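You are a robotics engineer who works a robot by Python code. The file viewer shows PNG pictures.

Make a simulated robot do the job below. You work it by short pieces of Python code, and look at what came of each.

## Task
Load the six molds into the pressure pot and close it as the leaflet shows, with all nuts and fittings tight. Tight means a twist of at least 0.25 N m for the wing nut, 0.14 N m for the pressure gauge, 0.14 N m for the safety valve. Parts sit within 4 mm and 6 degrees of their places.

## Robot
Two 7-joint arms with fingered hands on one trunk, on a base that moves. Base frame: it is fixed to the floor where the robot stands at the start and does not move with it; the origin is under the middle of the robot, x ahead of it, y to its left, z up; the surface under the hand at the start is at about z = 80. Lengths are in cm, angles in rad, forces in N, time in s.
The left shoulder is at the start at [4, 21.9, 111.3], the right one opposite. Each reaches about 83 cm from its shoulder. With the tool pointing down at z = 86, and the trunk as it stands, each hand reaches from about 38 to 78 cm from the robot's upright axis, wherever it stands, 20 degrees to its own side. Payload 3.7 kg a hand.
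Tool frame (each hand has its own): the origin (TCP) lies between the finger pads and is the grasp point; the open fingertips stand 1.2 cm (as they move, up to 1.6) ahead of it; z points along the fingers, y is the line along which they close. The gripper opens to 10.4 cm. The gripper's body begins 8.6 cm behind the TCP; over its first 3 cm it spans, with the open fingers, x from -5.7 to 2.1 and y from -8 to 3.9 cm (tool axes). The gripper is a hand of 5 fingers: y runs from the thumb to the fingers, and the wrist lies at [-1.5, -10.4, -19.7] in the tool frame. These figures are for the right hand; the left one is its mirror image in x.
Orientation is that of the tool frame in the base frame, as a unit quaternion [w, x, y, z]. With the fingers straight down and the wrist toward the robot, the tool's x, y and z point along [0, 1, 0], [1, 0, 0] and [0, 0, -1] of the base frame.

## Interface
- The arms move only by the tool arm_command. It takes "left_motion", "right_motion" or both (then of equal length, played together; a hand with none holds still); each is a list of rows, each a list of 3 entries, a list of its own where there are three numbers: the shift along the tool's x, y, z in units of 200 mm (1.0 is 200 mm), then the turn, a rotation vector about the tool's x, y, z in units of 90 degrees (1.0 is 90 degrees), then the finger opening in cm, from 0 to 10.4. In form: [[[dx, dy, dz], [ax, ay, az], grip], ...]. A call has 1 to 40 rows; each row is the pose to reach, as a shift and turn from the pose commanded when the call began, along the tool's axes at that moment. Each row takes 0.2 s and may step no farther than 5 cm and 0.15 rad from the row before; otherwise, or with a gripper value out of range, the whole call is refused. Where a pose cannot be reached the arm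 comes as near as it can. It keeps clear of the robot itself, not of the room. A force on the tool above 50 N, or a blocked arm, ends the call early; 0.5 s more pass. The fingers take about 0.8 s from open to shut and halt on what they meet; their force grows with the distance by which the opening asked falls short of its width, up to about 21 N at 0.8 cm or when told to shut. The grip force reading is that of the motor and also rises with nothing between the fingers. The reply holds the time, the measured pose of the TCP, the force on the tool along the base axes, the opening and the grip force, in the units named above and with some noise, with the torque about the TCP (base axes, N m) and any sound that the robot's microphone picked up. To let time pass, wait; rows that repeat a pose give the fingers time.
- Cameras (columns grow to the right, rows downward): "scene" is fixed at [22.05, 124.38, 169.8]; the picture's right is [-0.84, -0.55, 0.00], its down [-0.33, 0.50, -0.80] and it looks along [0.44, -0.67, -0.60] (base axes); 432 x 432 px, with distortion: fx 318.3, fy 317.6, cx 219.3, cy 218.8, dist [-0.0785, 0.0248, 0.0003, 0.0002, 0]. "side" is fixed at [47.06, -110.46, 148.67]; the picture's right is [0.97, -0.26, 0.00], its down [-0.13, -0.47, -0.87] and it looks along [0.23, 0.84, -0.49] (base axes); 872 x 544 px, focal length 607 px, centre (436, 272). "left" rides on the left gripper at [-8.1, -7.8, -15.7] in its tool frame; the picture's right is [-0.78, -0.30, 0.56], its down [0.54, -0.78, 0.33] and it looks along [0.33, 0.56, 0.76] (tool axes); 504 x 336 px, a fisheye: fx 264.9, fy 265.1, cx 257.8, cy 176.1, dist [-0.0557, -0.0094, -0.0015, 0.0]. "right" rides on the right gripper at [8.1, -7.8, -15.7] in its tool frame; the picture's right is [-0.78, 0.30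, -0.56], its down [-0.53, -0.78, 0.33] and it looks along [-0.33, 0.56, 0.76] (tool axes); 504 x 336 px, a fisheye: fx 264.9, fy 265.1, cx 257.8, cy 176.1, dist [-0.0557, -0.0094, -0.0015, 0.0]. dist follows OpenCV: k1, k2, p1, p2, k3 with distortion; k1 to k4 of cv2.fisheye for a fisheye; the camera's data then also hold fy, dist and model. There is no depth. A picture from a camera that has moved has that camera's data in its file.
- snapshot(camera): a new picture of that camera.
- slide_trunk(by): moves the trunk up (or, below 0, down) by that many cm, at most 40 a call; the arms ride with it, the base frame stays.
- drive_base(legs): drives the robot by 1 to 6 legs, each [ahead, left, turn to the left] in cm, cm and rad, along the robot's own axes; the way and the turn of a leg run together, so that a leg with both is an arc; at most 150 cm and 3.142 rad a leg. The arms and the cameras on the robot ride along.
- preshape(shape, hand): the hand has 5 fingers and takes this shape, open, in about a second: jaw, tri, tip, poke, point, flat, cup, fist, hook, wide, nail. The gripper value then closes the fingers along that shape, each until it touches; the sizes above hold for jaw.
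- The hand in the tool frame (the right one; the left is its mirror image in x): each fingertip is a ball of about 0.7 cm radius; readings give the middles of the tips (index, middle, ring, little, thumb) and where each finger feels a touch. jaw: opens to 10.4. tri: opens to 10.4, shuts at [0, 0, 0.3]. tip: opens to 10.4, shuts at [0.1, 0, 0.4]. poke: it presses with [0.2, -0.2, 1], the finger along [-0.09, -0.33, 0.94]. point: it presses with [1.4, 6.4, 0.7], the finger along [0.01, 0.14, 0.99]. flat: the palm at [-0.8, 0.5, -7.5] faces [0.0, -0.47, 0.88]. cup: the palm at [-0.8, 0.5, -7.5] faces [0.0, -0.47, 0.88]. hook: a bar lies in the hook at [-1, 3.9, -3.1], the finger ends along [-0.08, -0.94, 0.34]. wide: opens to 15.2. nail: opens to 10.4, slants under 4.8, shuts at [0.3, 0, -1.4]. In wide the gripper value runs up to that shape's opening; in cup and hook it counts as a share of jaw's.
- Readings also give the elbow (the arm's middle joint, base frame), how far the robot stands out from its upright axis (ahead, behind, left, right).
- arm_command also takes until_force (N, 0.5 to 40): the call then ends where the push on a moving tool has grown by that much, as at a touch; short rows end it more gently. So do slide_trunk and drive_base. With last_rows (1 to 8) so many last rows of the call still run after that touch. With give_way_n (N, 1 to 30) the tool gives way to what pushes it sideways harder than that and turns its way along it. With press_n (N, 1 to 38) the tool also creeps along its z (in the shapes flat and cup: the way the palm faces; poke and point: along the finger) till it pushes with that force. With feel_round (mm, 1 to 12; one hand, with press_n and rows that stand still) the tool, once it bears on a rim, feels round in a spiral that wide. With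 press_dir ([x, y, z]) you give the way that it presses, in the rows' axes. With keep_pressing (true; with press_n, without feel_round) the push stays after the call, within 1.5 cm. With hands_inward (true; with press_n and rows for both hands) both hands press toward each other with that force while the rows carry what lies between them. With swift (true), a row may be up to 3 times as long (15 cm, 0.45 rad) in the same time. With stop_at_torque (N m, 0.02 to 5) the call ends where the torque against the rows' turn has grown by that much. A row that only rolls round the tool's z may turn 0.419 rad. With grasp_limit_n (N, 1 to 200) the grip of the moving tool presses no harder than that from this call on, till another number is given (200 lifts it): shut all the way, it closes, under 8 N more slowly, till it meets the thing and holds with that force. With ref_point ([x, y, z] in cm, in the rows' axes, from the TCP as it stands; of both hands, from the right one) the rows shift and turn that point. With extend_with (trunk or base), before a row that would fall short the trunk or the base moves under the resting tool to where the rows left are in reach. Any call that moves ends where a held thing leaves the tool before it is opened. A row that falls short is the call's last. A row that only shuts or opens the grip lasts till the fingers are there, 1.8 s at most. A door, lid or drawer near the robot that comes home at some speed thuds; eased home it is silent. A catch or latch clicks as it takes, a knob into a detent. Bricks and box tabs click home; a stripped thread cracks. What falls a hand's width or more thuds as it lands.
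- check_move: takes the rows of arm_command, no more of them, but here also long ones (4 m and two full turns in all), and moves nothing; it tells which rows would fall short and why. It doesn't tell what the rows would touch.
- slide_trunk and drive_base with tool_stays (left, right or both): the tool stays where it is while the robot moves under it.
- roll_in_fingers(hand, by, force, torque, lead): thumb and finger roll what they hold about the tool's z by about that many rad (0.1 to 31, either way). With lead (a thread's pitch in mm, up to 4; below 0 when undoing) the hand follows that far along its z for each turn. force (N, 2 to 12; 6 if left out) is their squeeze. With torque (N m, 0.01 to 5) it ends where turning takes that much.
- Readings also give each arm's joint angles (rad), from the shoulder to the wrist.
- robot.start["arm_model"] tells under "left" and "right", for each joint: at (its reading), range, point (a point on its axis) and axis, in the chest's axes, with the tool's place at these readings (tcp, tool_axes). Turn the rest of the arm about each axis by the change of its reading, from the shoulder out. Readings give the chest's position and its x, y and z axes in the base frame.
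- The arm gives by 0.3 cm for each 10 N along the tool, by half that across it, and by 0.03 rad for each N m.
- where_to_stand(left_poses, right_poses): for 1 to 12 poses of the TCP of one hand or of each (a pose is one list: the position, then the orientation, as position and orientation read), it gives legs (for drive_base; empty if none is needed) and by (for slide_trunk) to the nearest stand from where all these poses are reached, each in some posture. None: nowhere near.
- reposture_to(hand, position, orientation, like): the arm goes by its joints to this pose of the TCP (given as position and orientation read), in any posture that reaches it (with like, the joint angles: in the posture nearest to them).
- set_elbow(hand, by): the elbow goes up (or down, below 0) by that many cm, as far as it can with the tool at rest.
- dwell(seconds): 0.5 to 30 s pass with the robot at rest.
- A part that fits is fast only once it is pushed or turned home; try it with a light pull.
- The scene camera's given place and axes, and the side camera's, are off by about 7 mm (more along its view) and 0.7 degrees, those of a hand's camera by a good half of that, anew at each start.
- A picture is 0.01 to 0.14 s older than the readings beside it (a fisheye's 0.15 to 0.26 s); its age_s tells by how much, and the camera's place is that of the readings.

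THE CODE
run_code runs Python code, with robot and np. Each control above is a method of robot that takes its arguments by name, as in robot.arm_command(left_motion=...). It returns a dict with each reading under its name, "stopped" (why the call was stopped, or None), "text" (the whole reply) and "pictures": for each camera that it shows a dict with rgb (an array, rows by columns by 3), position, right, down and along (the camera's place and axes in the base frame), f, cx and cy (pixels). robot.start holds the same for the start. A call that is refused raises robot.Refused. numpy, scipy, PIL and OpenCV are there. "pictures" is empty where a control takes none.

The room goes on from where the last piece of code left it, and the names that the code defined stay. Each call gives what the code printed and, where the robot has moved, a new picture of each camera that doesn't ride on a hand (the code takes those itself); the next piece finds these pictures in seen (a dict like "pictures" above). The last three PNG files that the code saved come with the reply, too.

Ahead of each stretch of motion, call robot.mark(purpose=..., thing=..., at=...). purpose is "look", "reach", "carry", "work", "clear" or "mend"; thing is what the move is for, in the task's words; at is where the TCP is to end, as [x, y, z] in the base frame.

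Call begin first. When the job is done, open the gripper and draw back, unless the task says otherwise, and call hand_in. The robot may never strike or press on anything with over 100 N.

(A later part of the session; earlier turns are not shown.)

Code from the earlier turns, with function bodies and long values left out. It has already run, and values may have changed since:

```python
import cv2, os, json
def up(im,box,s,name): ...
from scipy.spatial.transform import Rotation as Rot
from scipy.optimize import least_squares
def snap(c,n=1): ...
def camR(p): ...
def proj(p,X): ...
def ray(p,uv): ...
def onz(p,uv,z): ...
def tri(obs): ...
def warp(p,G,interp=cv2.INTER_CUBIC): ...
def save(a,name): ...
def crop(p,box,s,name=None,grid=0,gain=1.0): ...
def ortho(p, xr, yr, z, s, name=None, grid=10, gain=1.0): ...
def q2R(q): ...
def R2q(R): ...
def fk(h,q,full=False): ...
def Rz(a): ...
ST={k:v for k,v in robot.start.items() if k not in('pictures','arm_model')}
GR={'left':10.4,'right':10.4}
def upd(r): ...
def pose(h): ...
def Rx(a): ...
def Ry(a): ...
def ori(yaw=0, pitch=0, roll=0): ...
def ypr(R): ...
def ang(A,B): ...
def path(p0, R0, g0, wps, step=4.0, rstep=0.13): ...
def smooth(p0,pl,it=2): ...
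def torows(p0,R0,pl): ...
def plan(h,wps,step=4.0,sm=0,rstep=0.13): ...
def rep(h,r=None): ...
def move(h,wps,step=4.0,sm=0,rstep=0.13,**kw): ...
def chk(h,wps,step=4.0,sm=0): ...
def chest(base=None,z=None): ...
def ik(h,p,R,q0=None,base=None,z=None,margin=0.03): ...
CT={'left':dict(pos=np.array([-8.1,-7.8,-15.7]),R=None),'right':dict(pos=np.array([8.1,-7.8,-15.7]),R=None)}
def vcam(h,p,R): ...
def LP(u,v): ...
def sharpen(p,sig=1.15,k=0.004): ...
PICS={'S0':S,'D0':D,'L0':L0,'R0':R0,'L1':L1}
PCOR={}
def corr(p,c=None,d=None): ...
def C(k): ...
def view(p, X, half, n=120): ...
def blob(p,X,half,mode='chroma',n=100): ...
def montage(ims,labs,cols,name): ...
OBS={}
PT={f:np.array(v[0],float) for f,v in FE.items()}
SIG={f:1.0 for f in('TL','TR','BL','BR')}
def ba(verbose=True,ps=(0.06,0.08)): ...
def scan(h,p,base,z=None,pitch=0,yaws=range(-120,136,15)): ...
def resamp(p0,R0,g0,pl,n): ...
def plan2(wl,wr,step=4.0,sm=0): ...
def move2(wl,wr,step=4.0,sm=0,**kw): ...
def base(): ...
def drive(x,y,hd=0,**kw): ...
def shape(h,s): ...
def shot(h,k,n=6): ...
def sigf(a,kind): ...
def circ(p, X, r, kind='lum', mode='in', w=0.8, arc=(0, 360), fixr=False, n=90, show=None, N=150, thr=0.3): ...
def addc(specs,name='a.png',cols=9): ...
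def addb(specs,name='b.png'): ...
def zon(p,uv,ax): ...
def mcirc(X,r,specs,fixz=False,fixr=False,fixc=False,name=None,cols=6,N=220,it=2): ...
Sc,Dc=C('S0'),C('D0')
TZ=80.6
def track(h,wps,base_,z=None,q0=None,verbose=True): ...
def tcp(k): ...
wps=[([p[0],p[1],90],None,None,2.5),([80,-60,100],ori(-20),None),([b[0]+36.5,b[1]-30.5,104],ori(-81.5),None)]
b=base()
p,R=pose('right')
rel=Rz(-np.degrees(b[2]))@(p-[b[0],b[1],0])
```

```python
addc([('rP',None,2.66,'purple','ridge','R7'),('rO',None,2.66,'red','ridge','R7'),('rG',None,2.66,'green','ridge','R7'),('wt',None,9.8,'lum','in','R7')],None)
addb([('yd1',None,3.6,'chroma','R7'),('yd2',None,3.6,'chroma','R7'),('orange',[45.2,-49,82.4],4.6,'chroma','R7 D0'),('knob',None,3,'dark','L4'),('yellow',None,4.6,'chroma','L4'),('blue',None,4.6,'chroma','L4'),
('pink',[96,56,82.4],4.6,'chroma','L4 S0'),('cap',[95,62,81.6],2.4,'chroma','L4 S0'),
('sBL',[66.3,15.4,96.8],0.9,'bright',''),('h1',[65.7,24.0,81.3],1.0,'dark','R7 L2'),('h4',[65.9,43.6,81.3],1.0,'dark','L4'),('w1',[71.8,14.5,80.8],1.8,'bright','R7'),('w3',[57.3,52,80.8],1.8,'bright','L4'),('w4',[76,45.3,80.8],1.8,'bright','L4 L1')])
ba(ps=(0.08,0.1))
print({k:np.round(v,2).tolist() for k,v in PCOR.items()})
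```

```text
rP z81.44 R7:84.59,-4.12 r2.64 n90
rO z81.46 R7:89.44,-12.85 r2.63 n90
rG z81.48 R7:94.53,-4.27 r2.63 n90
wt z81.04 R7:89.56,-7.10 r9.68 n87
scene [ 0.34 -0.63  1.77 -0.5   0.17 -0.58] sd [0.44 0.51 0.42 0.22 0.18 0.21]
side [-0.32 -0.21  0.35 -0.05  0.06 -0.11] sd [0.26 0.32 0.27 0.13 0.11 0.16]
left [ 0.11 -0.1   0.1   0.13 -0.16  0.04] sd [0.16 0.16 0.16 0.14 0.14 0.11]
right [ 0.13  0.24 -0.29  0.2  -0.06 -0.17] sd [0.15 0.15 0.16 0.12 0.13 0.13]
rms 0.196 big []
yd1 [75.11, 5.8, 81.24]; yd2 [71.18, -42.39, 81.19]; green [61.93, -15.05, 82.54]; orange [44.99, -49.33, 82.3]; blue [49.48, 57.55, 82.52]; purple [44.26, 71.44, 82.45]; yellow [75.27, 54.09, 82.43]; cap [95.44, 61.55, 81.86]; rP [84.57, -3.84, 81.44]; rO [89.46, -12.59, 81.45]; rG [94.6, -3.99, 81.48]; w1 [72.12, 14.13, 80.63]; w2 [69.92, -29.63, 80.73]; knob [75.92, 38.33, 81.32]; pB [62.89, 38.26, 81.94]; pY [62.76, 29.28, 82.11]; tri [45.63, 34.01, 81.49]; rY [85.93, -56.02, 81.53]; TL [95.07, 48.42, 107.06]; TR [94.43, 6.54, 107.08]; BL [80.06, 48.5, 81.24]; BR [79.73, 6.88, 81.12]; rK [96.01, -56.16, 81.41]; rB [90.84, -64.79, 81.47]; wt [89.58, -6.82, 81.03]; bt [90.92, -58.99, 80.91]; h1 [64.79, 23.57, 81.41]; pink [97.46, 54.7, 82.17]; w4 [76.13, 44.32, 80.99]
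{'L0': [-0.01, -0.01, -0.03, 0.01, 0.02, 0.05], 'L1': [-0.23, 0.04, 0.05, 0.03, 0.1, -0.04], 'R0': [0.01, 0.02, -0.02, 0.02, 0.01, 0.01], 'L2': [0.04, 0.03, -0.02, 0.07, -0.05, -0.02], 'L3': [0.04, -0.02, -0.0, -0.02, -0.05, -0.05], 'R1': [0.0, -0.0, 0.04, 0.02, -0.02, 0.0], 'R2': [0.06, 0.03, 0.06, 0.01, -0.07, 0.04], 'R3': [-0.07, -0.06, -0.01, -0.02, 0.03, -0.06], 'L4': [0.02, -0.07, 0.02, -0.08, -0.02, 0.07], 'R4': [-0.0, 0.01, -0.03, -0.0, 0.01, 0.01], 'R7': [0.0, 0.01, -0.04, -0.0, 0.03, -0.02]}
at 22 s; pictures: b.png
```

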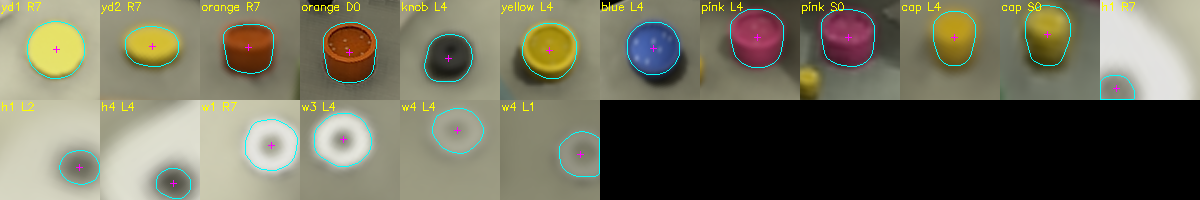

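```python
for k in [('h1','R7'),('h1','L2'),('w4','L1')]: OBS.pop(k,None)
def bodyfit(p,X,Rb,circs,prior=(1,1,0.5,3,3,5),it=3,name=None,show=None):
    # circs: (centre in body, r, kind, mode, opts); body frame z up. Fit pose from one or more pictures
    ps=p if isinstance(p,list) else [p]; X=np.array(X,float); X0=X.copy(); R0=Rb.copy(); v=np.zeros(6)
    for i in range(it):
        obs=[];ims=[]
        for p in ps:
            q=dict(p); M=camR(p)@Rb; q['position']=Rb.T@(np.array(p['position'])-X); q['right'],q['down'],q['along']=M
            for c,r,kind,mode,o in circs:
                if o.get('only') and o['only']!=p['name']: continue
                d=circ(q,c,r,kind,mode,**{'fixr':True,**{k:v_ for k,v_ in o.items() if k!='only'}})
                if d is None: continue
                E=np.c_[d['E'],np.full(len(d['E']),c[2])]; obs.append((p,np.array(c),r,ray(q,proj(q,E))@Rb.T)); ims.append(d['im'])
        def f(v,split=False):
            Rn=Rot.from_rotvec(np.radians(v[3:])).as_matrix()@R0; Xn=X0+v[:3]; out=[]
            for p,c,r,dd in obs:
                o=Rn.T@(p['position']-Xn); d=dd@Rn
                out.append((np.linalg.norm(o[:2]+d[:,:2]*((c[2]-o[2])/d[:,2:])-c[:2],axis=1)-r))
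            return out if split else np.concatenate(out+[0.1*v/np.array(prior)])
        s=least_squares(f,v,loss='soft_l1',f_scale=0.05); s=least_squares(f,s.x,loss='cauchy',f_scale=0.05); v=s.x
        Rb=Rot.from_rotvec(np.radians(v[3:])).as_matrix()@R0; X=X0+v[:3]
    print('body',np.round(X,2),'zyx',np.round(Rot.from_matrix(Rb).as_euler('ZYX',degrees=True),1),[(len(e),round(float(np.median(e)),2),round(float(np.median(np.abs(e))),2)) for e in f(v,True)])
    if name: montage(ims,['']*len(ims),8,name)
    return X,Rb
def pol(r,a,z=0): return np.array([r*np.cos(np.radians(a)),r*np.sin(np.radians(a)),z])
BT=[(pol(5.82,60,.4),2.66,'yellow','ridge',{}),(pol(5.82,-60,.4),2.66,'red','ridge',dict(arc=(-60,150))),(pol(0,0,0),9.7,'dark','in',dict(arc=[(-70,-8),(8,150)],w=0.6))]
for k in('R4','R5'):
    X,Rb=bodyfit(C(k),[90.92,-58.99,81.1],Rz(89.3),BT); p,R=tcp(k); Xt=R.T@(X-p); Rt=R.T@Rb; print(k,'in tool',np.round(Xt,2))
p,R=tcp('R6'); X,Rb=bodyfit(C('R6'),p+R@Xt,R@Rt,BT); print(np.round(R.T@(X-p),2))
p,R=tcp('R7'); X,Rb=bodyfit(C('R7'),p+R@Xt,R@Rt,BT); print(np.round(R.T@(X-p),2),p,ypr(R))
fl=mcirc([56.3,5.4,81.8],9.9,[('L0','lum','in',dict(arc=(-90,90))),('R0','lum','in',dict(arc=(-40,130))),('L3','lum','in',dict(arc=(30,100))),('R1','lum','in',dict(arc=(10,60))),('L2','lum','in',dict(arc=(-100,-5)))])
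print('rib top',tri([(C('R1'),(36.3,106.3)),(C('L0'),(355.5,104.5)),(C('R0'),(110.3,88.3)),(C('L2'),(433,29.5)),(C('L3'),(297,283))]))
ims=[]
for nm,X in [('sBL',[65.7,15.0,97]),('sBR',[65.4,-4.5,97]),('sFL',[46.5,15.4,97]),('sFR',[46.4,-4.2,97])]:
    for k in('L0','R0','R1','L3','L2','R7','D0'):
        a,G=view(C(k),X,2.5,150); a=np.ascontiguousarray(np.clip(a,0,255).astype(np.uint8)); cv2.drawMarker(a,(75,75),(255,0,255),cv2.MARKER_CROSS,7,1); ims.append(a)
montage(ims,[k for k in('L0','R0','R1','L3','L2','R7','D0')]*4,7,'a.png')
```

```text
body [ 90.94 -59.01  81.03] zyx [89.2  0.4  0.6] [(90, -0.0, 0.01), (52, 0.01, 0.01), (38, -0.0, 0.03)]
R4 in tool [-0.33 -0.04  3.45]
body [ 91.01 -58.98  81.18] zyx [88.6  0.2  0.8] [(90, 0.0, 0.01), (44, 0.01, 0.01), (38, 0.0, 0.03)]
R5 in tool [-0.29  0.05  3.26]
body [ 59.61 -70.97 100.78] zyx [-1.7  0.5  0.9] [(55, 0.01, 0.01), (36, 0.01, 0.01), (22, -0.01, 0.01)]
[-0.28 -0.02  3.23]
body [ 56.97   3.55 100.87] zyx [-1.8 -0.3  1. ] [(89, 0.0, 0.01), (46, -0.0, 0.01), (24, 0.0, 0.03)]
[-0.23 -0.05  3.3 ] [ 57.19787184   3.54149139 104.17253967] [-8.223e+01  1.800e-01  8.000e-02]
[56.2   5.42 81.83] r 9.92 [('L0', 43, 0.01, 0.02), ('R0', 41, -0.01, 0.03), ('L3', 11, -0.03, 0.03), ('R1', 12, 0.02, 0.02), ('L2', 23, -0.04, 0.04)]
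rib top (array([65.58725905,  5.27724918, 92.56394415]), [array([0.1, 0.2]), array([-0.6,  0.1]), array([-0.1, -0.3]), array([ 0. , -0.2]), array([1.2, 0.1])])
at 22 s; pictures: a.png
```

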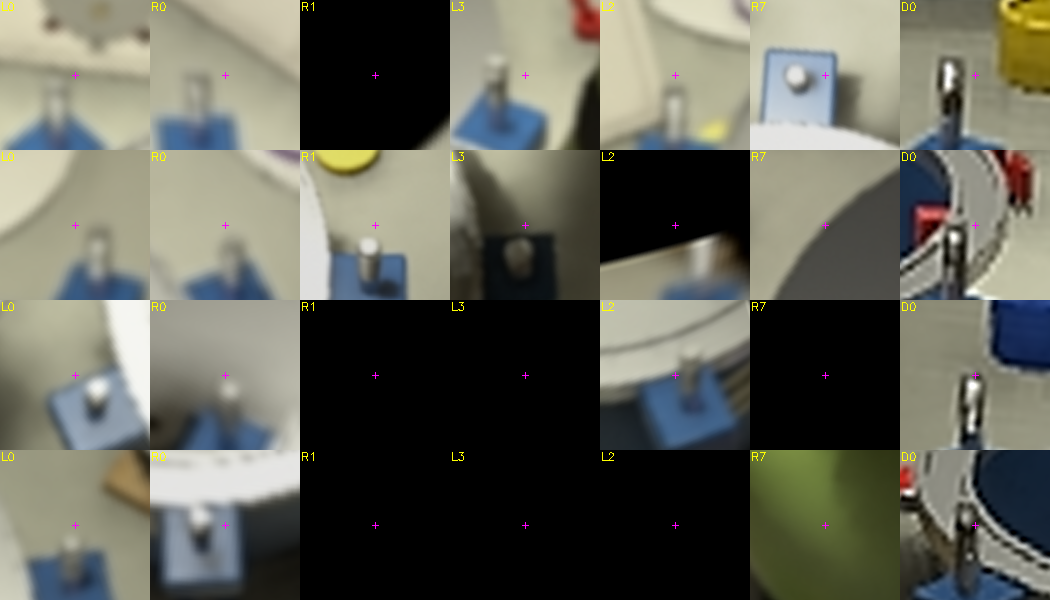

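```python
def pick(k,X,half,n,px):
    p=C(k); a,G=view(p,X,half,n)
    Xc=G[0,0]+(G[0,-1]-G[0,0])*px[0]/(n-1)+(G[-1,0]-G[0,0])*px[1]/(n-1); return proj(p,Xc)
st={'sBL':([65.7,15.0,97],{'L0':(57,88),'R0':(49,82),'L3':(46,64),'L2':(75,95),'R7':(46,77),'D0':(50,64)}),
'sBR':([65.4,-4.5,97],{'L0':(99,85),'R0':(83,97),'R1':(69,95),'L3':(67,100),'D0':(55,82)}),
'sFL':([46.5,15.4,97],{'L0':(97,85),'R0':(79,91),'L2':(91,55),'D0':(72,80)}),
'sFR':([46.4,-4.2,97],{'L0':(71,93),'R0':(49,65),'D0':(64,60)})}
for f,(X,o) in st.items():
    PT[f]=np.array(X,float); SIG[f]=0.5
    for k,px in o.items(): OBS[f,k]=pick(k,X,2.5,150,px)
PT['rib']=np.array([65.6,5.3,92.6]); SIG['rib']=0.5
for k,uv in {'R1':(36.3,106.3),'L0':(355.5,104.5),'R0':(110.3,88.3),'L2':(433,29.5),'L3':(297,283)}.items(): OBS['rib',k]=np.array(uv,float)
ba(False,ps=(0.08,0.1))
SS=np.array([PT[f] for f in st]); print(np.round(SS,2),SS.mean(0),PT['rib'])
d=SS-SS.mean(0); print(np.hypot(d[:,0],d[:,1]),np.degrees(np.arctan2(d[:,1],d[:,0])))
fl=mcirc([56.3,5.4,81.8],9.9,[('L0','lum','in',dict(arc=(-90,90))),('R0','lum','in',dict(arc=(-40,130))),('L3','lum','in',dict(arc=(30,100))),('R1','lum','in',dict(arc=(10,60))),('L2','lum','in',dict(arc=(-100,-5)))])
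```

```text
scene [ 0.34 -0.72  1.79 -0.47  0.16 -0.53] sd [0.44 0.52 0.42 0.23 0.18 0.21]
side [-0.32 -0.33  0.3  -0.    0.06 -0.13] sd [0.23 0.3  0.24 0.12 0.1  0.12]
left [ 0.11 -0.12  0.11  0.15 -0.19  0.08] sd [0.14 0.14 0.15 0.12 0.12 0.1 ]
right [ 0.14  0.25 -0.31  0.19 -0.07 -0.18] sd [0.13 0.12 0.16 0.11 0.11 0.12]
rms 0.226 big []
[[64.87 15.51 97.1 ]
 [64.62 -4.89 97.03]
 [46.38 14.54 97.21]
 [46.06 -3.4  97.24]] [55.48138489  5.43911913 97.14699252] [65.59562945  5.28088663 92.57801791]
[13.76983801 13.79238255 12.87629307 12.91994869] [  47.00662955  -48.51986471  135.00493407 -136.80928678]
[56.18  5.41 81.95] r 9.89 [('L0', 43, 0.01, 0.02), ('R0', 41, -0.01, 0.02), ('L3', 11, -0.06, 0.06), ('R1', 12, -0.01, 0.02), ('L2', 23, -0.02, 0.05)]
at 22 s; pictures: none, as the robot has not moved
```

```python
POT=np.array([56.17,5.42]); PYAW=-0.85
def sync(h,k=None):
    # best estimate of the TCP from the hand camera's pose in a fresh picture
    if k is None:
        p=robot.snapshot(camera=h)['pictures'][h]; p['name']=h
    else: p=PICS[k]
    pp,R=tcp(p); ST[h+'_position']=pp.tolist(); ST[h+'_orientation']=R2q(R)
sync('right','R7')
move('right',[([56.38,5.48,99.3],ori(-81.2),None)],step=2)
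shot('right','R8'); shot('side','D6',4)
p,R=tcp('R8'); print(p,ypr(R)); X,Rb=bodyfit(C('R8'),p+R@Xt,R@Rt,BT)
def draw(p,items,box,s,name=None,gain=1.0,grid=0):
    a=crop(p,box,s,None,grid,gain)
    for P,col in items:
        uv=(proj(p,np.array(P,float).reshape(-1,3))-box[:2]+0.5)*s-0.5
        if len(uv)==1: cv2.drawMarker(a,tuple(np.round(uv[0]).astype(int).tolist()),col,cv2.MARKER_CROSS,9,1)
        else:
            for q in uv:
                if np.isfinite(q).all(): cv2.circle(a,tuple(np.round(q).astype(int).tolist()),1,col,-1)
    if name: save(a,name)
    return a
def ring(c,r,z=None,n=72):
    t=np.linspace(0,2*np.pi,n,endpoint=False); return np.c_[c[0]+r*np.cos(t),c[1]+r*np.sin(t),np.full(n,c[2] if z is None else z)]
draw(C('R8'),[(ring(POT,10,94.3),(0,255,255)),(ring(POT,11.7,94.3),(0,255,0)),(PT['rib'],(255,255,0)),(PT['sBL'],(255,0,255))],(0,60,330,336),3,'a.png',1.2)
crop(PICS['D6'],(260,150,410,320),5,'b.png',gain=1.8)
```

```text
right p [56.18  5.62 99.36] ypr [-81.28  -0.24  -0.1 ] F [-1.4, 0.1, -1.5] T [-0.02, -0.02, 0.0] w 2.86 gf 16.0 q [2.31, 0.87, -2.12, 2.25, -1.5, 1.9, -0.54]
   stopped: None {'right_touch': [[0.69, 1.63, 0.38], [-0.74, 1.81, 0.3], None, None, [-0.01, -1.65, 0.36]], "right joints allow a turn about the tool's z of": [4.014, -1.92]}
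[56.45665399  5.54438493 99.47757414] [-8.138e+01 -1.600e-01 -6.000e-02]
body [56.21  5.56 96.21] zyx [-1.   0.   1.5] [(90, 0.0, 0.01), (46, -0.0, 0.01), (30, 0.1, 0.15)]
at 23 s; pictures: scene, side, a.png, b.png
```

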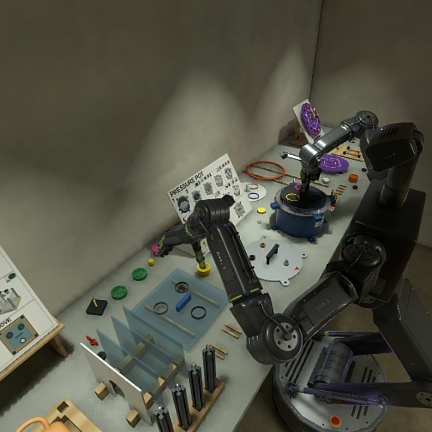

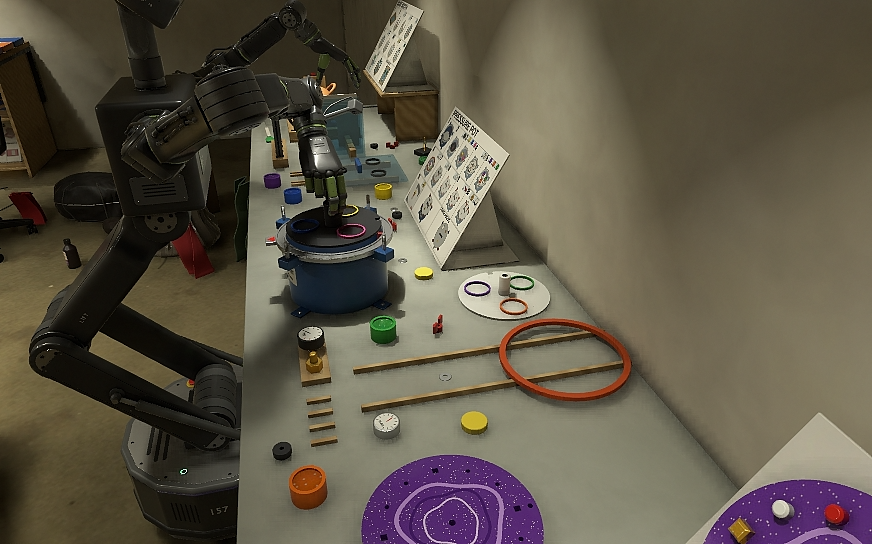

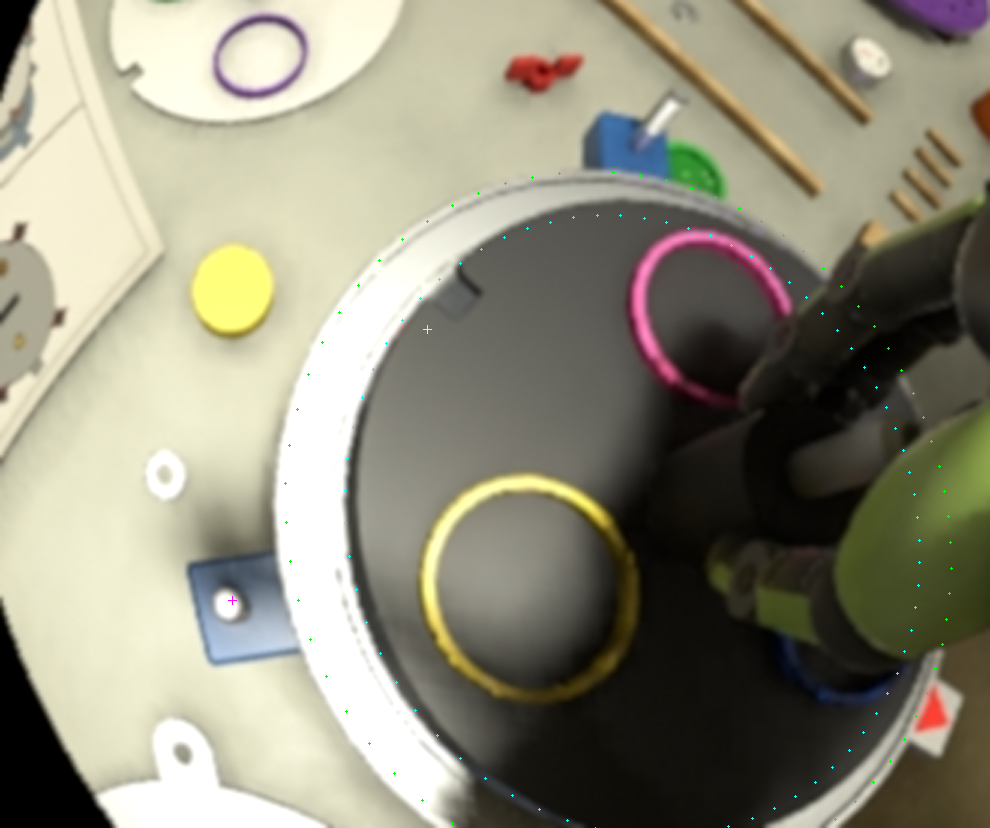

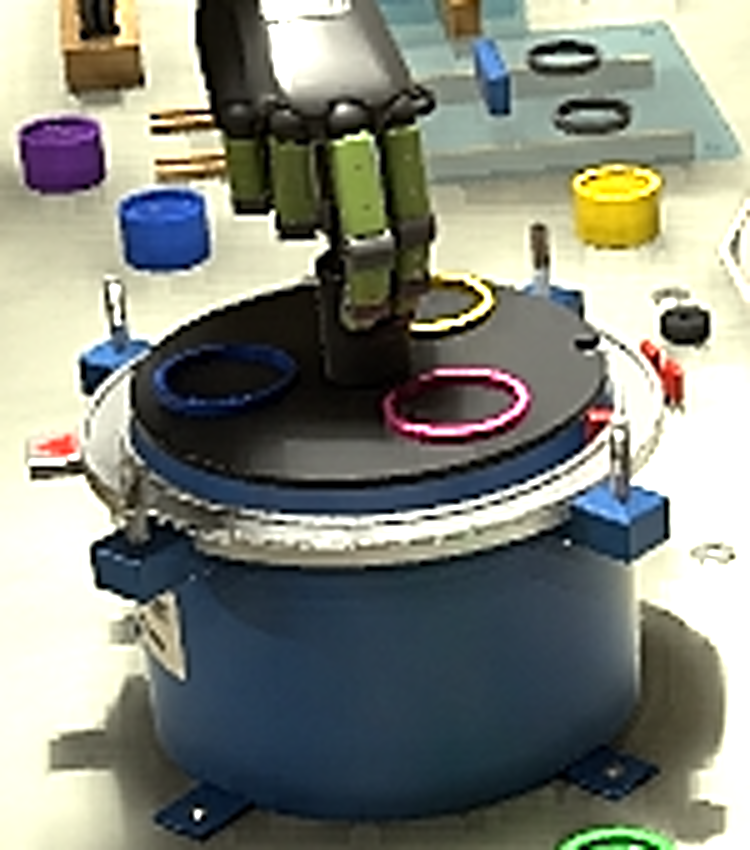

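```python
_move=move
def move(h,wps,step=4.0,sm=0,rstep=0.13,**kw):
    rows=plan(h,wps,step,sm,rstep)
    r=upd(robot.arm_command(**{h+'_motion':rows},**kw)); GR[h]=rows[-1][2]
    sync(h); rep(h,r); return r
sync('right','R8')
r=move('right',[([56.43,5.48,84.6],ori(-81.2),None)],step=1.0,until_force=5)
shot('right','R9',4)
crop(PICS['R9'],(0,0,504,336),2,'a.png',20,gain=1.5)
```

```text
right p [56.05  5.43 94.58] ypr [-8.134e+01 -1.000e-02  4.000e-02] F [-2.6, -1.5, -0.2] T [-0.01, -0.05, -0.02] w 2.77 gf 14.3 q [2.21, 0.86, -2.18, 2.29, -1.61, 1.82, -0.45]
   stopped: stopped in row 6 (right hand): the force on the tool changed by as much as was asked; the commanded pose now lies on the row's line, as far along as the tool got {'right_touch': [[0.56, 1.53, 0.43], [-0.69, 1.7, 0.42], None, None, [-0.04, -1.68, 0.32]], "right joints allow a turn about the tool's z of": [4.014, -0.698], 'stopped in row 6 (right hand)': "the force on the tool changed by as much as was asked; the commanded pose now lies on the row's line, as far along as the tool got"}
at 26 s; pictures: scene, side, a.png
```

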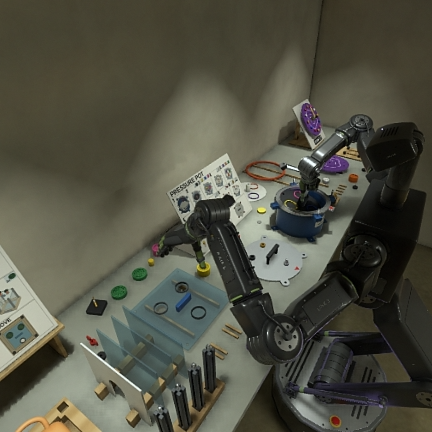

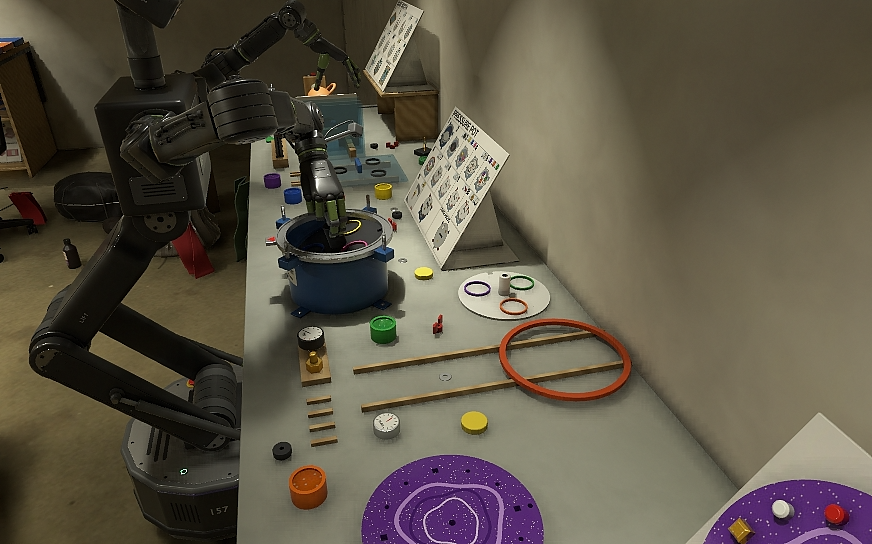

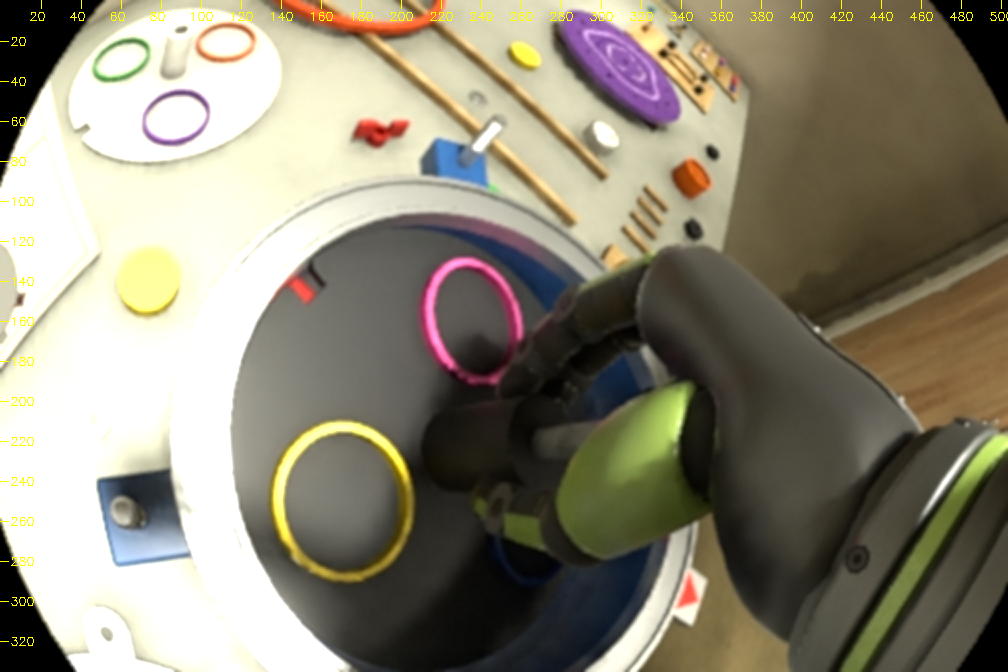

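```python
p,R=tcp('R9')
BT2=[(pol(5.82,60,.4),2.66,'yellow','ridge',dict(w=1.2)),(pol(5.82,-60,.4),2.66,'red','ridge',dict(arc=(-100,150),w=1.2)),(pol(5.82,180,.4),2.66,'blue','ridge',dict(arc=(20,150),w=1.0))]
X,Rb=bodyfit(C('R9'),[56.7,5.4,91.3],Rz(-1)@Ry(-13),BT2,prior=(2,2,2,15,15,10),it=5)
X9,Rb9=X,Rb
def bortho(p,X,Rb,xr,yr,z,s,grid=1,gain=1):
    q=dict(p); M=camR(p)@Rb; q['position']=Rb.T@(np.array(p['position'])-X); q['right'],q['down'],q['along']=M
    return ortho(q,xr,yr,z,s,None,grid,gain)
a=bortho(C('R9'),X,Rb,(6,12),(-3,3),0,80,gain=1.3)
b=ortho(C('R9'),(62,68),(2.4,8.4),92.58,80,None,1,1.3)
p7,R7_=tcp('R7'); X7,Rb7=bodyfit(C('R7'),p7+R7_@Xt,R7_@Rt,BT)
p6,R6_=tcp('R6'); X6,Rb6=bodyfit(C('R6'),p6+R6_@Xt,R6_@Rt,BT)
c=bortho(C('R6'),X6,Rb6,(6,12),(-3,3),0,80)
d=ortho(C('R1'),(62,68),(2.4,8.4),92.58,80,None,1); e=ortho(C('L3'),(62,68),(2.4,8.4),92.58,80,None,1)
f=bortho(C('R4'),np.array([90.94,-59.01,81.03]),Rz(89.2),(6,12),(-3,3),0,80,gain=1.3)
montage([a,b,c,d,e,f],['R9 tray','R9 rib z','R6 tray','R1','L3','R4 tray'],3,'a.png')
print('notch in world',X+Rb@np.array([9.2,0,0]))
```

```text
body [56.53  5.57 91.32] zyx [ -2.2 -14.3   2.3] [(90, 0.01, 0.02), (62, 0.02, 0.02), (10, 0.1, 0.1)]
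body [ 56.96   3.57 100.89] zyx [-1.8 -0.3  1. ] [(89, 0.0, 0.01), (46, -0.0, 0.01), (24, 0.0, 0.03)]
body [ 59.6  -70.96 100.81] zyx [-1.7  0.5  0.9] [(55, 0.01, 0.01), (36, 0.01, 0.01), (22, -0.01, 0.01)]
notch in world [65.43685265  5.23768397 93.60119657]
at 26 s; pictures: a.png
```

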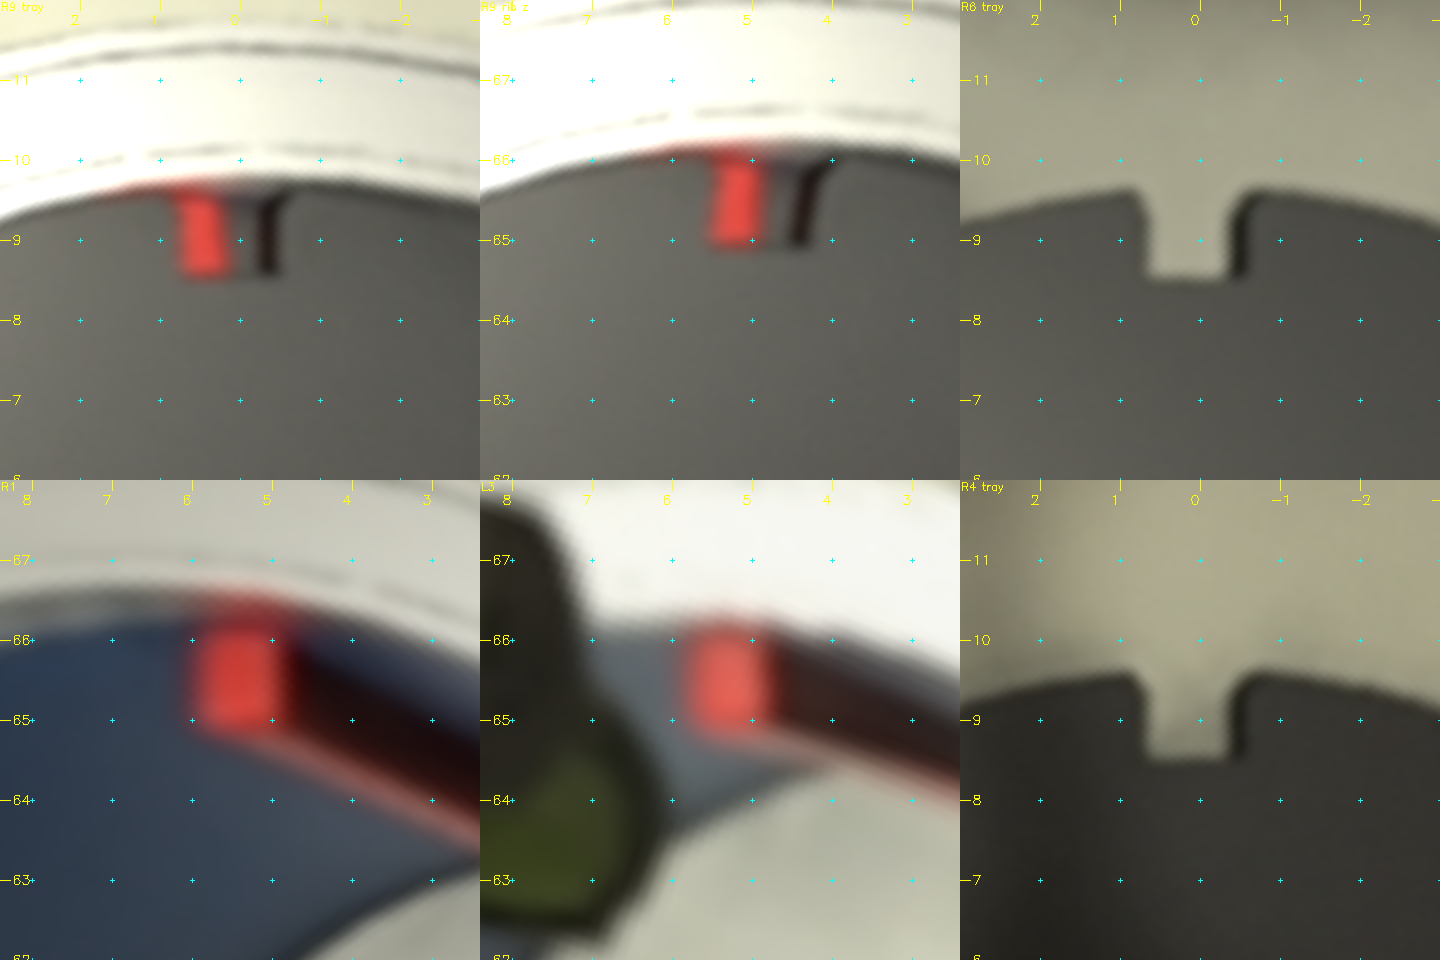

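```python
shot('side','D7',8); shot('scene','S2',8)
r1=mcirc([56.17,5.42,94.0],10.25,[('R1','dark','ridge',dict(arc=(-110,-25),w=.3)),('R8','dark','ridge',dict(arc=(40,100),w=.3)),('R9','dark','ridge',dict(arc=(-30,15),w=.3)),('L2','dark','ridge',dict(arc=(60,150),w=.4))],fixc=True)
r2=mcirc([56.17,5.42,94.3],11.5,[('R1','dark','ridge',dict(arc=(-15,30),w=.4)),('R9','dark','ridge',dict(arc=(-80,0),w=.4)),('L0','dark','ridge',dict(arc=(-60,60),w=.5)),('D0','dark','ridge',dict(arc=(40,140),w=.6))],fixc=True)
def bring(X,Rb,c,r,n=72): return X+ring(c,r,n=n)@Rb.T
it=[(bring(X9,Rb9,[0,0,0],9.7),(0,255,255)),(bring(X9,Rb9,pol(5.82,60,.4),2.66,24),(0,255,0)),(bring(X9,Rb9,pol(5.82,-60,.4),2.66,24),(0,255,0)),(PT['rib'],(255,255,0)),(X9+Rb9@[8.52,.67,0],(255,0,255)),(X9+Rb9@[8.52,-.53,0],(255,0,255))]
a=draw(C('D7'),it,(330,200,400,262),11,gain=1.5); b=draw(C('D0'),[(PT['rib'],(255,255,0))],(330,200,400,262),11)
save(np.hstack([a,b]),'a.png')
```

```text
[56.17  5.42 94.03] r 10.20 [('R1', 21, 0.03, 0.03), ('R9', 6, -0.06, 0.06), ('L2', 16, -0.01, 0.02)]
[56.17  5.42 94.33] r 11.42 [('R1', 11, 0.03, 0.03), ('R9', 20, -0.23, 0.23), ('L0', 24, -0.01, 0.03), ('D0', 21, 0.02, 0.06)]
at 26 s; pictures: a.png
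```

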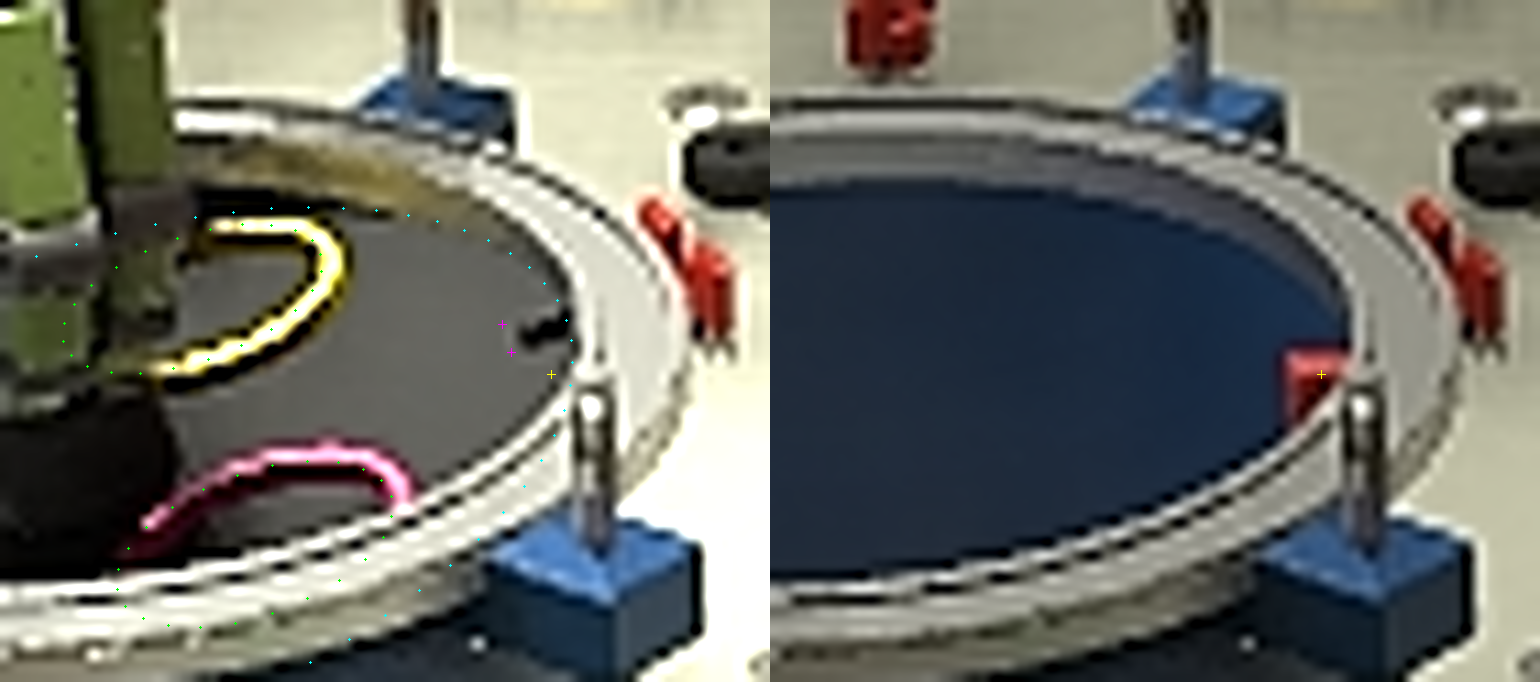

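```python
robot.mark(purpose='mend',thing='lower (black) tray',at=[55.55,5.55,93.0])
p,R=pose('right')
r=move('right',[(p+[-0.3,0.08,0.25],None,None),(p+[-0.55,0.14,0.1],None,None),(p+[-0.55,0.14,-1.6],None,None)],step=0.6,until_force=4)
shot('right','R10',4)
p,R=tcp('R10'); p9,R9=tcp('R9')
X,Rb=bodyfit(C('R10'),p+R@R9.T@(X9-p9),R@R9.T@Rb9,BT2,prior=(2,2,2,15,15,10),it=5)
a=bortho(C('R10'),X,Rb,(6,12),(-3,3),0,80,gain=1.3); b=ortho(C('R10'),(62,68),(2.4,8.4),92.58,80,None,1,1.3)
save(np.hstack([a,b,cv2.resize(PICS['R10']['rgb'],(720,480))]),'a.png')
```

```text
right p [55.88  5.69 92.84] ypr [-8.14e+01  7.00e-02  6.00e-02] F [-0.2, -0.7, -2.3] T [0.02, -0.01, 0.04] w 2.8 gf 15.5 q [2.16, 0.85, -2.2, 2.31, -1.64, 1.8, -0.41]
   stopped: None {'right_touch': [[0.52, 1.64, 0.25], [-0.69, 1.65, 0.4], None, None, [0.09, -1.64, 0.36]], "right joints allow a turn about the tool's z of": [4.014, -0.524]}
body [56.01  5.76 89.51] zyx [-2.6 -8.   1.3] [(90, 0.01, 0.01), (54, 0.01, 0.02), (23, -0.0, 0.02)]
at 28 s; pictures: scene, side, a.png
```

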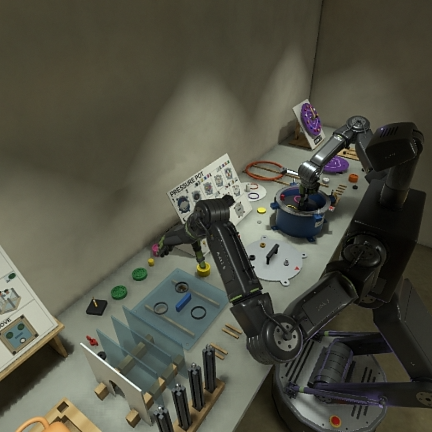

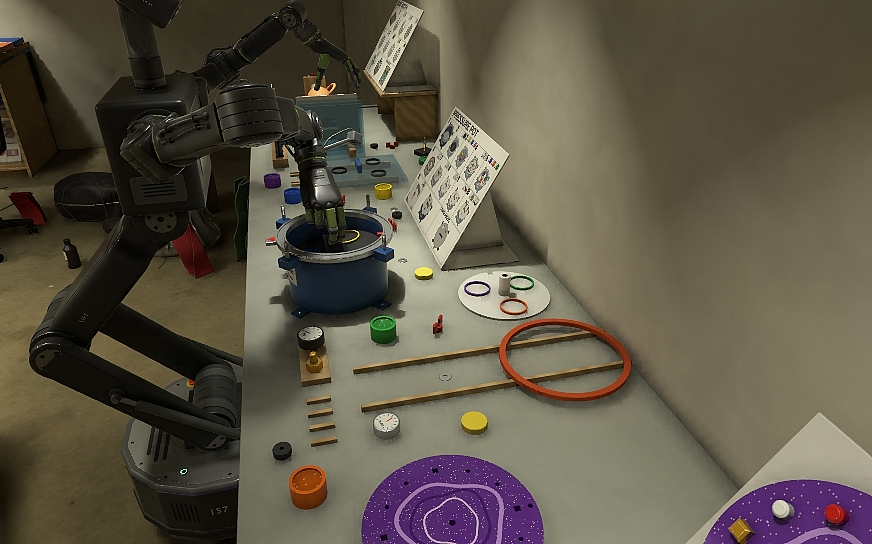

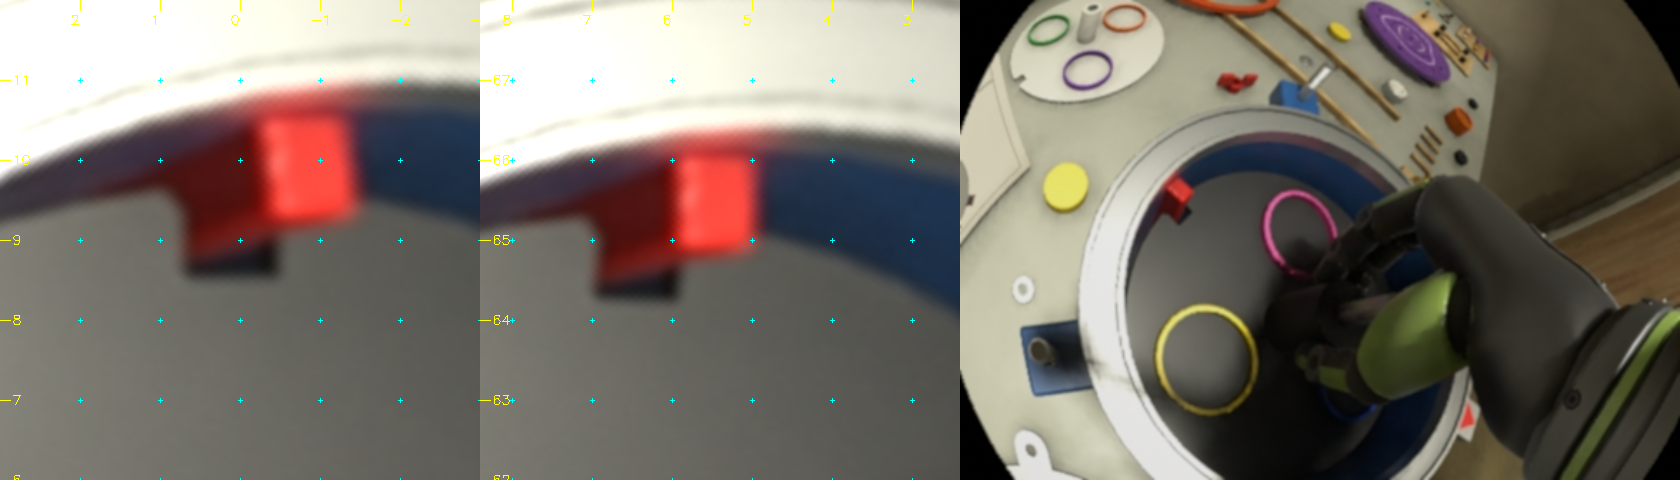

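```python
robot.mark(purpose='carry',thing='lower (black) tray',at=[56.3,5.52,85.4])
r=move('right',[([55.92,5.55,91],None,None),([55.92,5.55,87.0],None,None),([56.3,5.53,85.4],None,None,0.4),([56.3,5.53,84.6],None,None,0.3)],step=1.0,until_force=5)
shot('right','R11',4)
p,R=tcp('R11')
X,Rb=bodyfit(C('R11'),p+R@Xt,R@Rt,BT2,prior=(2,2,2,15,15,10),it=5)
crop(PICS['R11'],(0,0,504,336),2,'a.png',20,gain=1.5)
```

```text
right p [56.2   5.54 85.63] ypr [-8.129e+01 -7.000e-02 -1.400e-01] F [-0.6, 0.0, -1.9] T [0.04, 0.07, -0.01] w 2.88 gf 16.9 q [1.98, 0.81, -2.29, 2.27, -1.82, 1.69, -0.32]
   stopped: stopped in row 12 (right hand): the force on the tool changed by as much as was asked; the commanded pose now lies on the row's line, as far along as the tool got {'right_touch': [[0.52, 1.59, 0.44], [-0.68, 1.61, 0.3], None, None, [-0.06, -1.68, 0.26]], "right joints allow a turn about the tool's z of": [4.014, -1.92], 'stopped in row 12 (right hand)': "the force on the tool changed by as much as was asked; the commanded pose now lies on the row's line, as far along as the tool got"}
body [55.86  5.55 82.24] zyx [-0.8 -1.1  0.3] [(33, 0.01, 0.02), (49, 0.01, 0.01), (25, 0.01, 0.02)]
at 32 s; pictures: scene, side, a.png
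```

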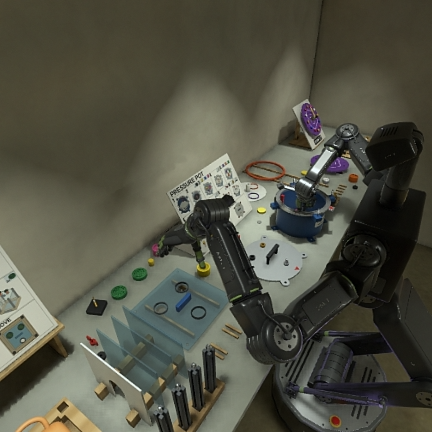

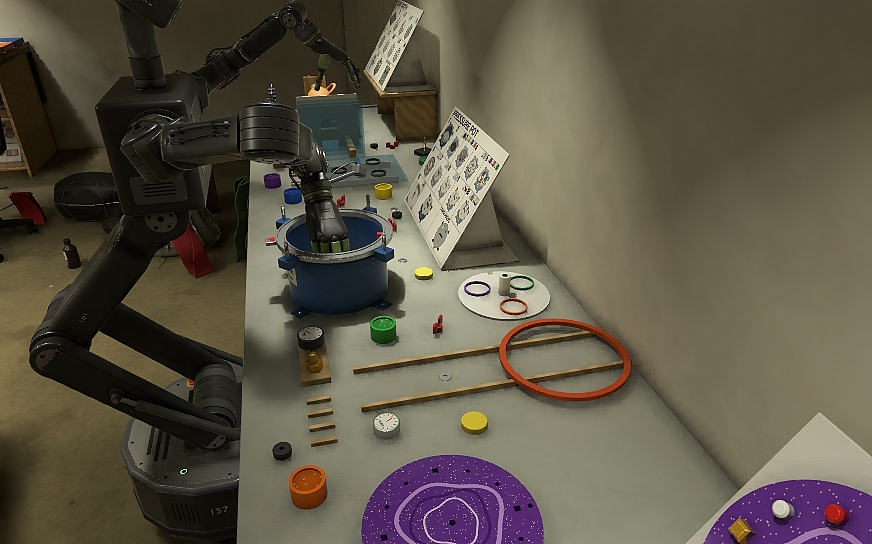

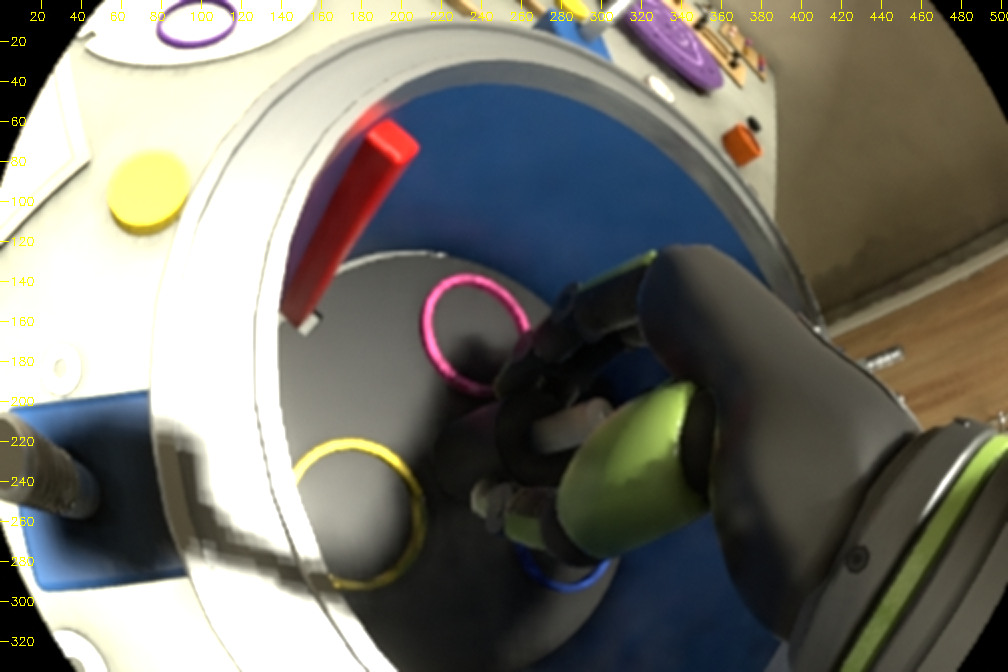

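```python
p,R=pose('right')
move('right',[(p+[0.22,-0.02,-0.05],None,None)])
robot.mark(purpose='clear',thing='lower (black) tray',at=[56.4,5.5,101])
p,R=pose('right')
move('right',[(None,None,5.0),(None,None,5.0),(p+[0,0,8],None,5.5),([57,7,101],ori(-55),6.5)],step=3)
shot('right','R12',6); shot('side','D8',4)
crop(PICS['R12'],(0,0,504,336),2,'a.png',20,gain=1.5)
def toolview(k,kh,plane,val,ur,vr,s=28,gain=2.0):
    p,R=tcp(kh); u=np.arange(ur[0],ur[1],1/s); v=np.arange(vr[0],vr[1],1/s); U,V=np.meshgrid(u,v)
    T=np.stack([np.full_like(U,val),U,V],-1) if plane=='x' else np.stack([U,np.full_like(U,val),V],-1)
    a=np.ascontiguousarray(np.clip(warp(C(k),p+T@R.T)*gain,0,255).astype(np.uint8))
    for x in range(int(ur[0])+1,int(ur[1])+1):
        if x%2==0:
            cv2.putText(a,str(x),(int((x-ur[0])*s)-6,12),0,0.4,(255,255,0),1)
            for y in range(int(vr[0])+1,int(vr[1])+1):
                if y%2==0: cv2.drawMarker(a,(int((x-ur[0])*s),int((y-vr[0])*s)),(0,255,255),cv2.MARKER_CROSS,4,1); cv2.putText(a,str(y),(0,int((y-vr[0])*s)+4),0,0.4,(255,255,0),1)
    return a
save(np.hstack([toolview('D1','R1','x',0,(-13,9),(-19,3),24),toolview('D5','R7','y',2,(-9,11),(-19,3),24),toolview('S0','L0','x',0,(-13,9),(-19,3),24)]),'b.png')
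```

```text
right p [56.49  5.51 85.67] ypr [-81.27  -0.1   -0.11] F [-0.9, -0.8, 1.4] T [0.0, 0.03, 0.0] w 2.87 gf 17.5 q [1.98, 0.8, -2.29, 2.26, -1.82, 1.69, -0.32]
   stopped: None {'right_touch': [[0.67, 1.57, 0.27], [-0.74, 1.64, 0.27], None, None, [0.0, -1.7, 0.32]], "right joints allow a turn about the tool's z of": [4.014, -1.92]}
right p [ 57.1    7.01 100.77] ypr [-54.96   0.35   0.2 ] F [0.6, 0.4, -0.4] T [-0.03, -0.01, -0.01] w 6.49 gf 0.1 q [2.36, 0.96, -2.07, 2.36, -1.66, 1.79, -0.94]
   stopped: None {"right joints allow a turn about the tool's z of": [4.363, -1.571]}
at 36 s; pictures: scene, side, a.png, b.png
```

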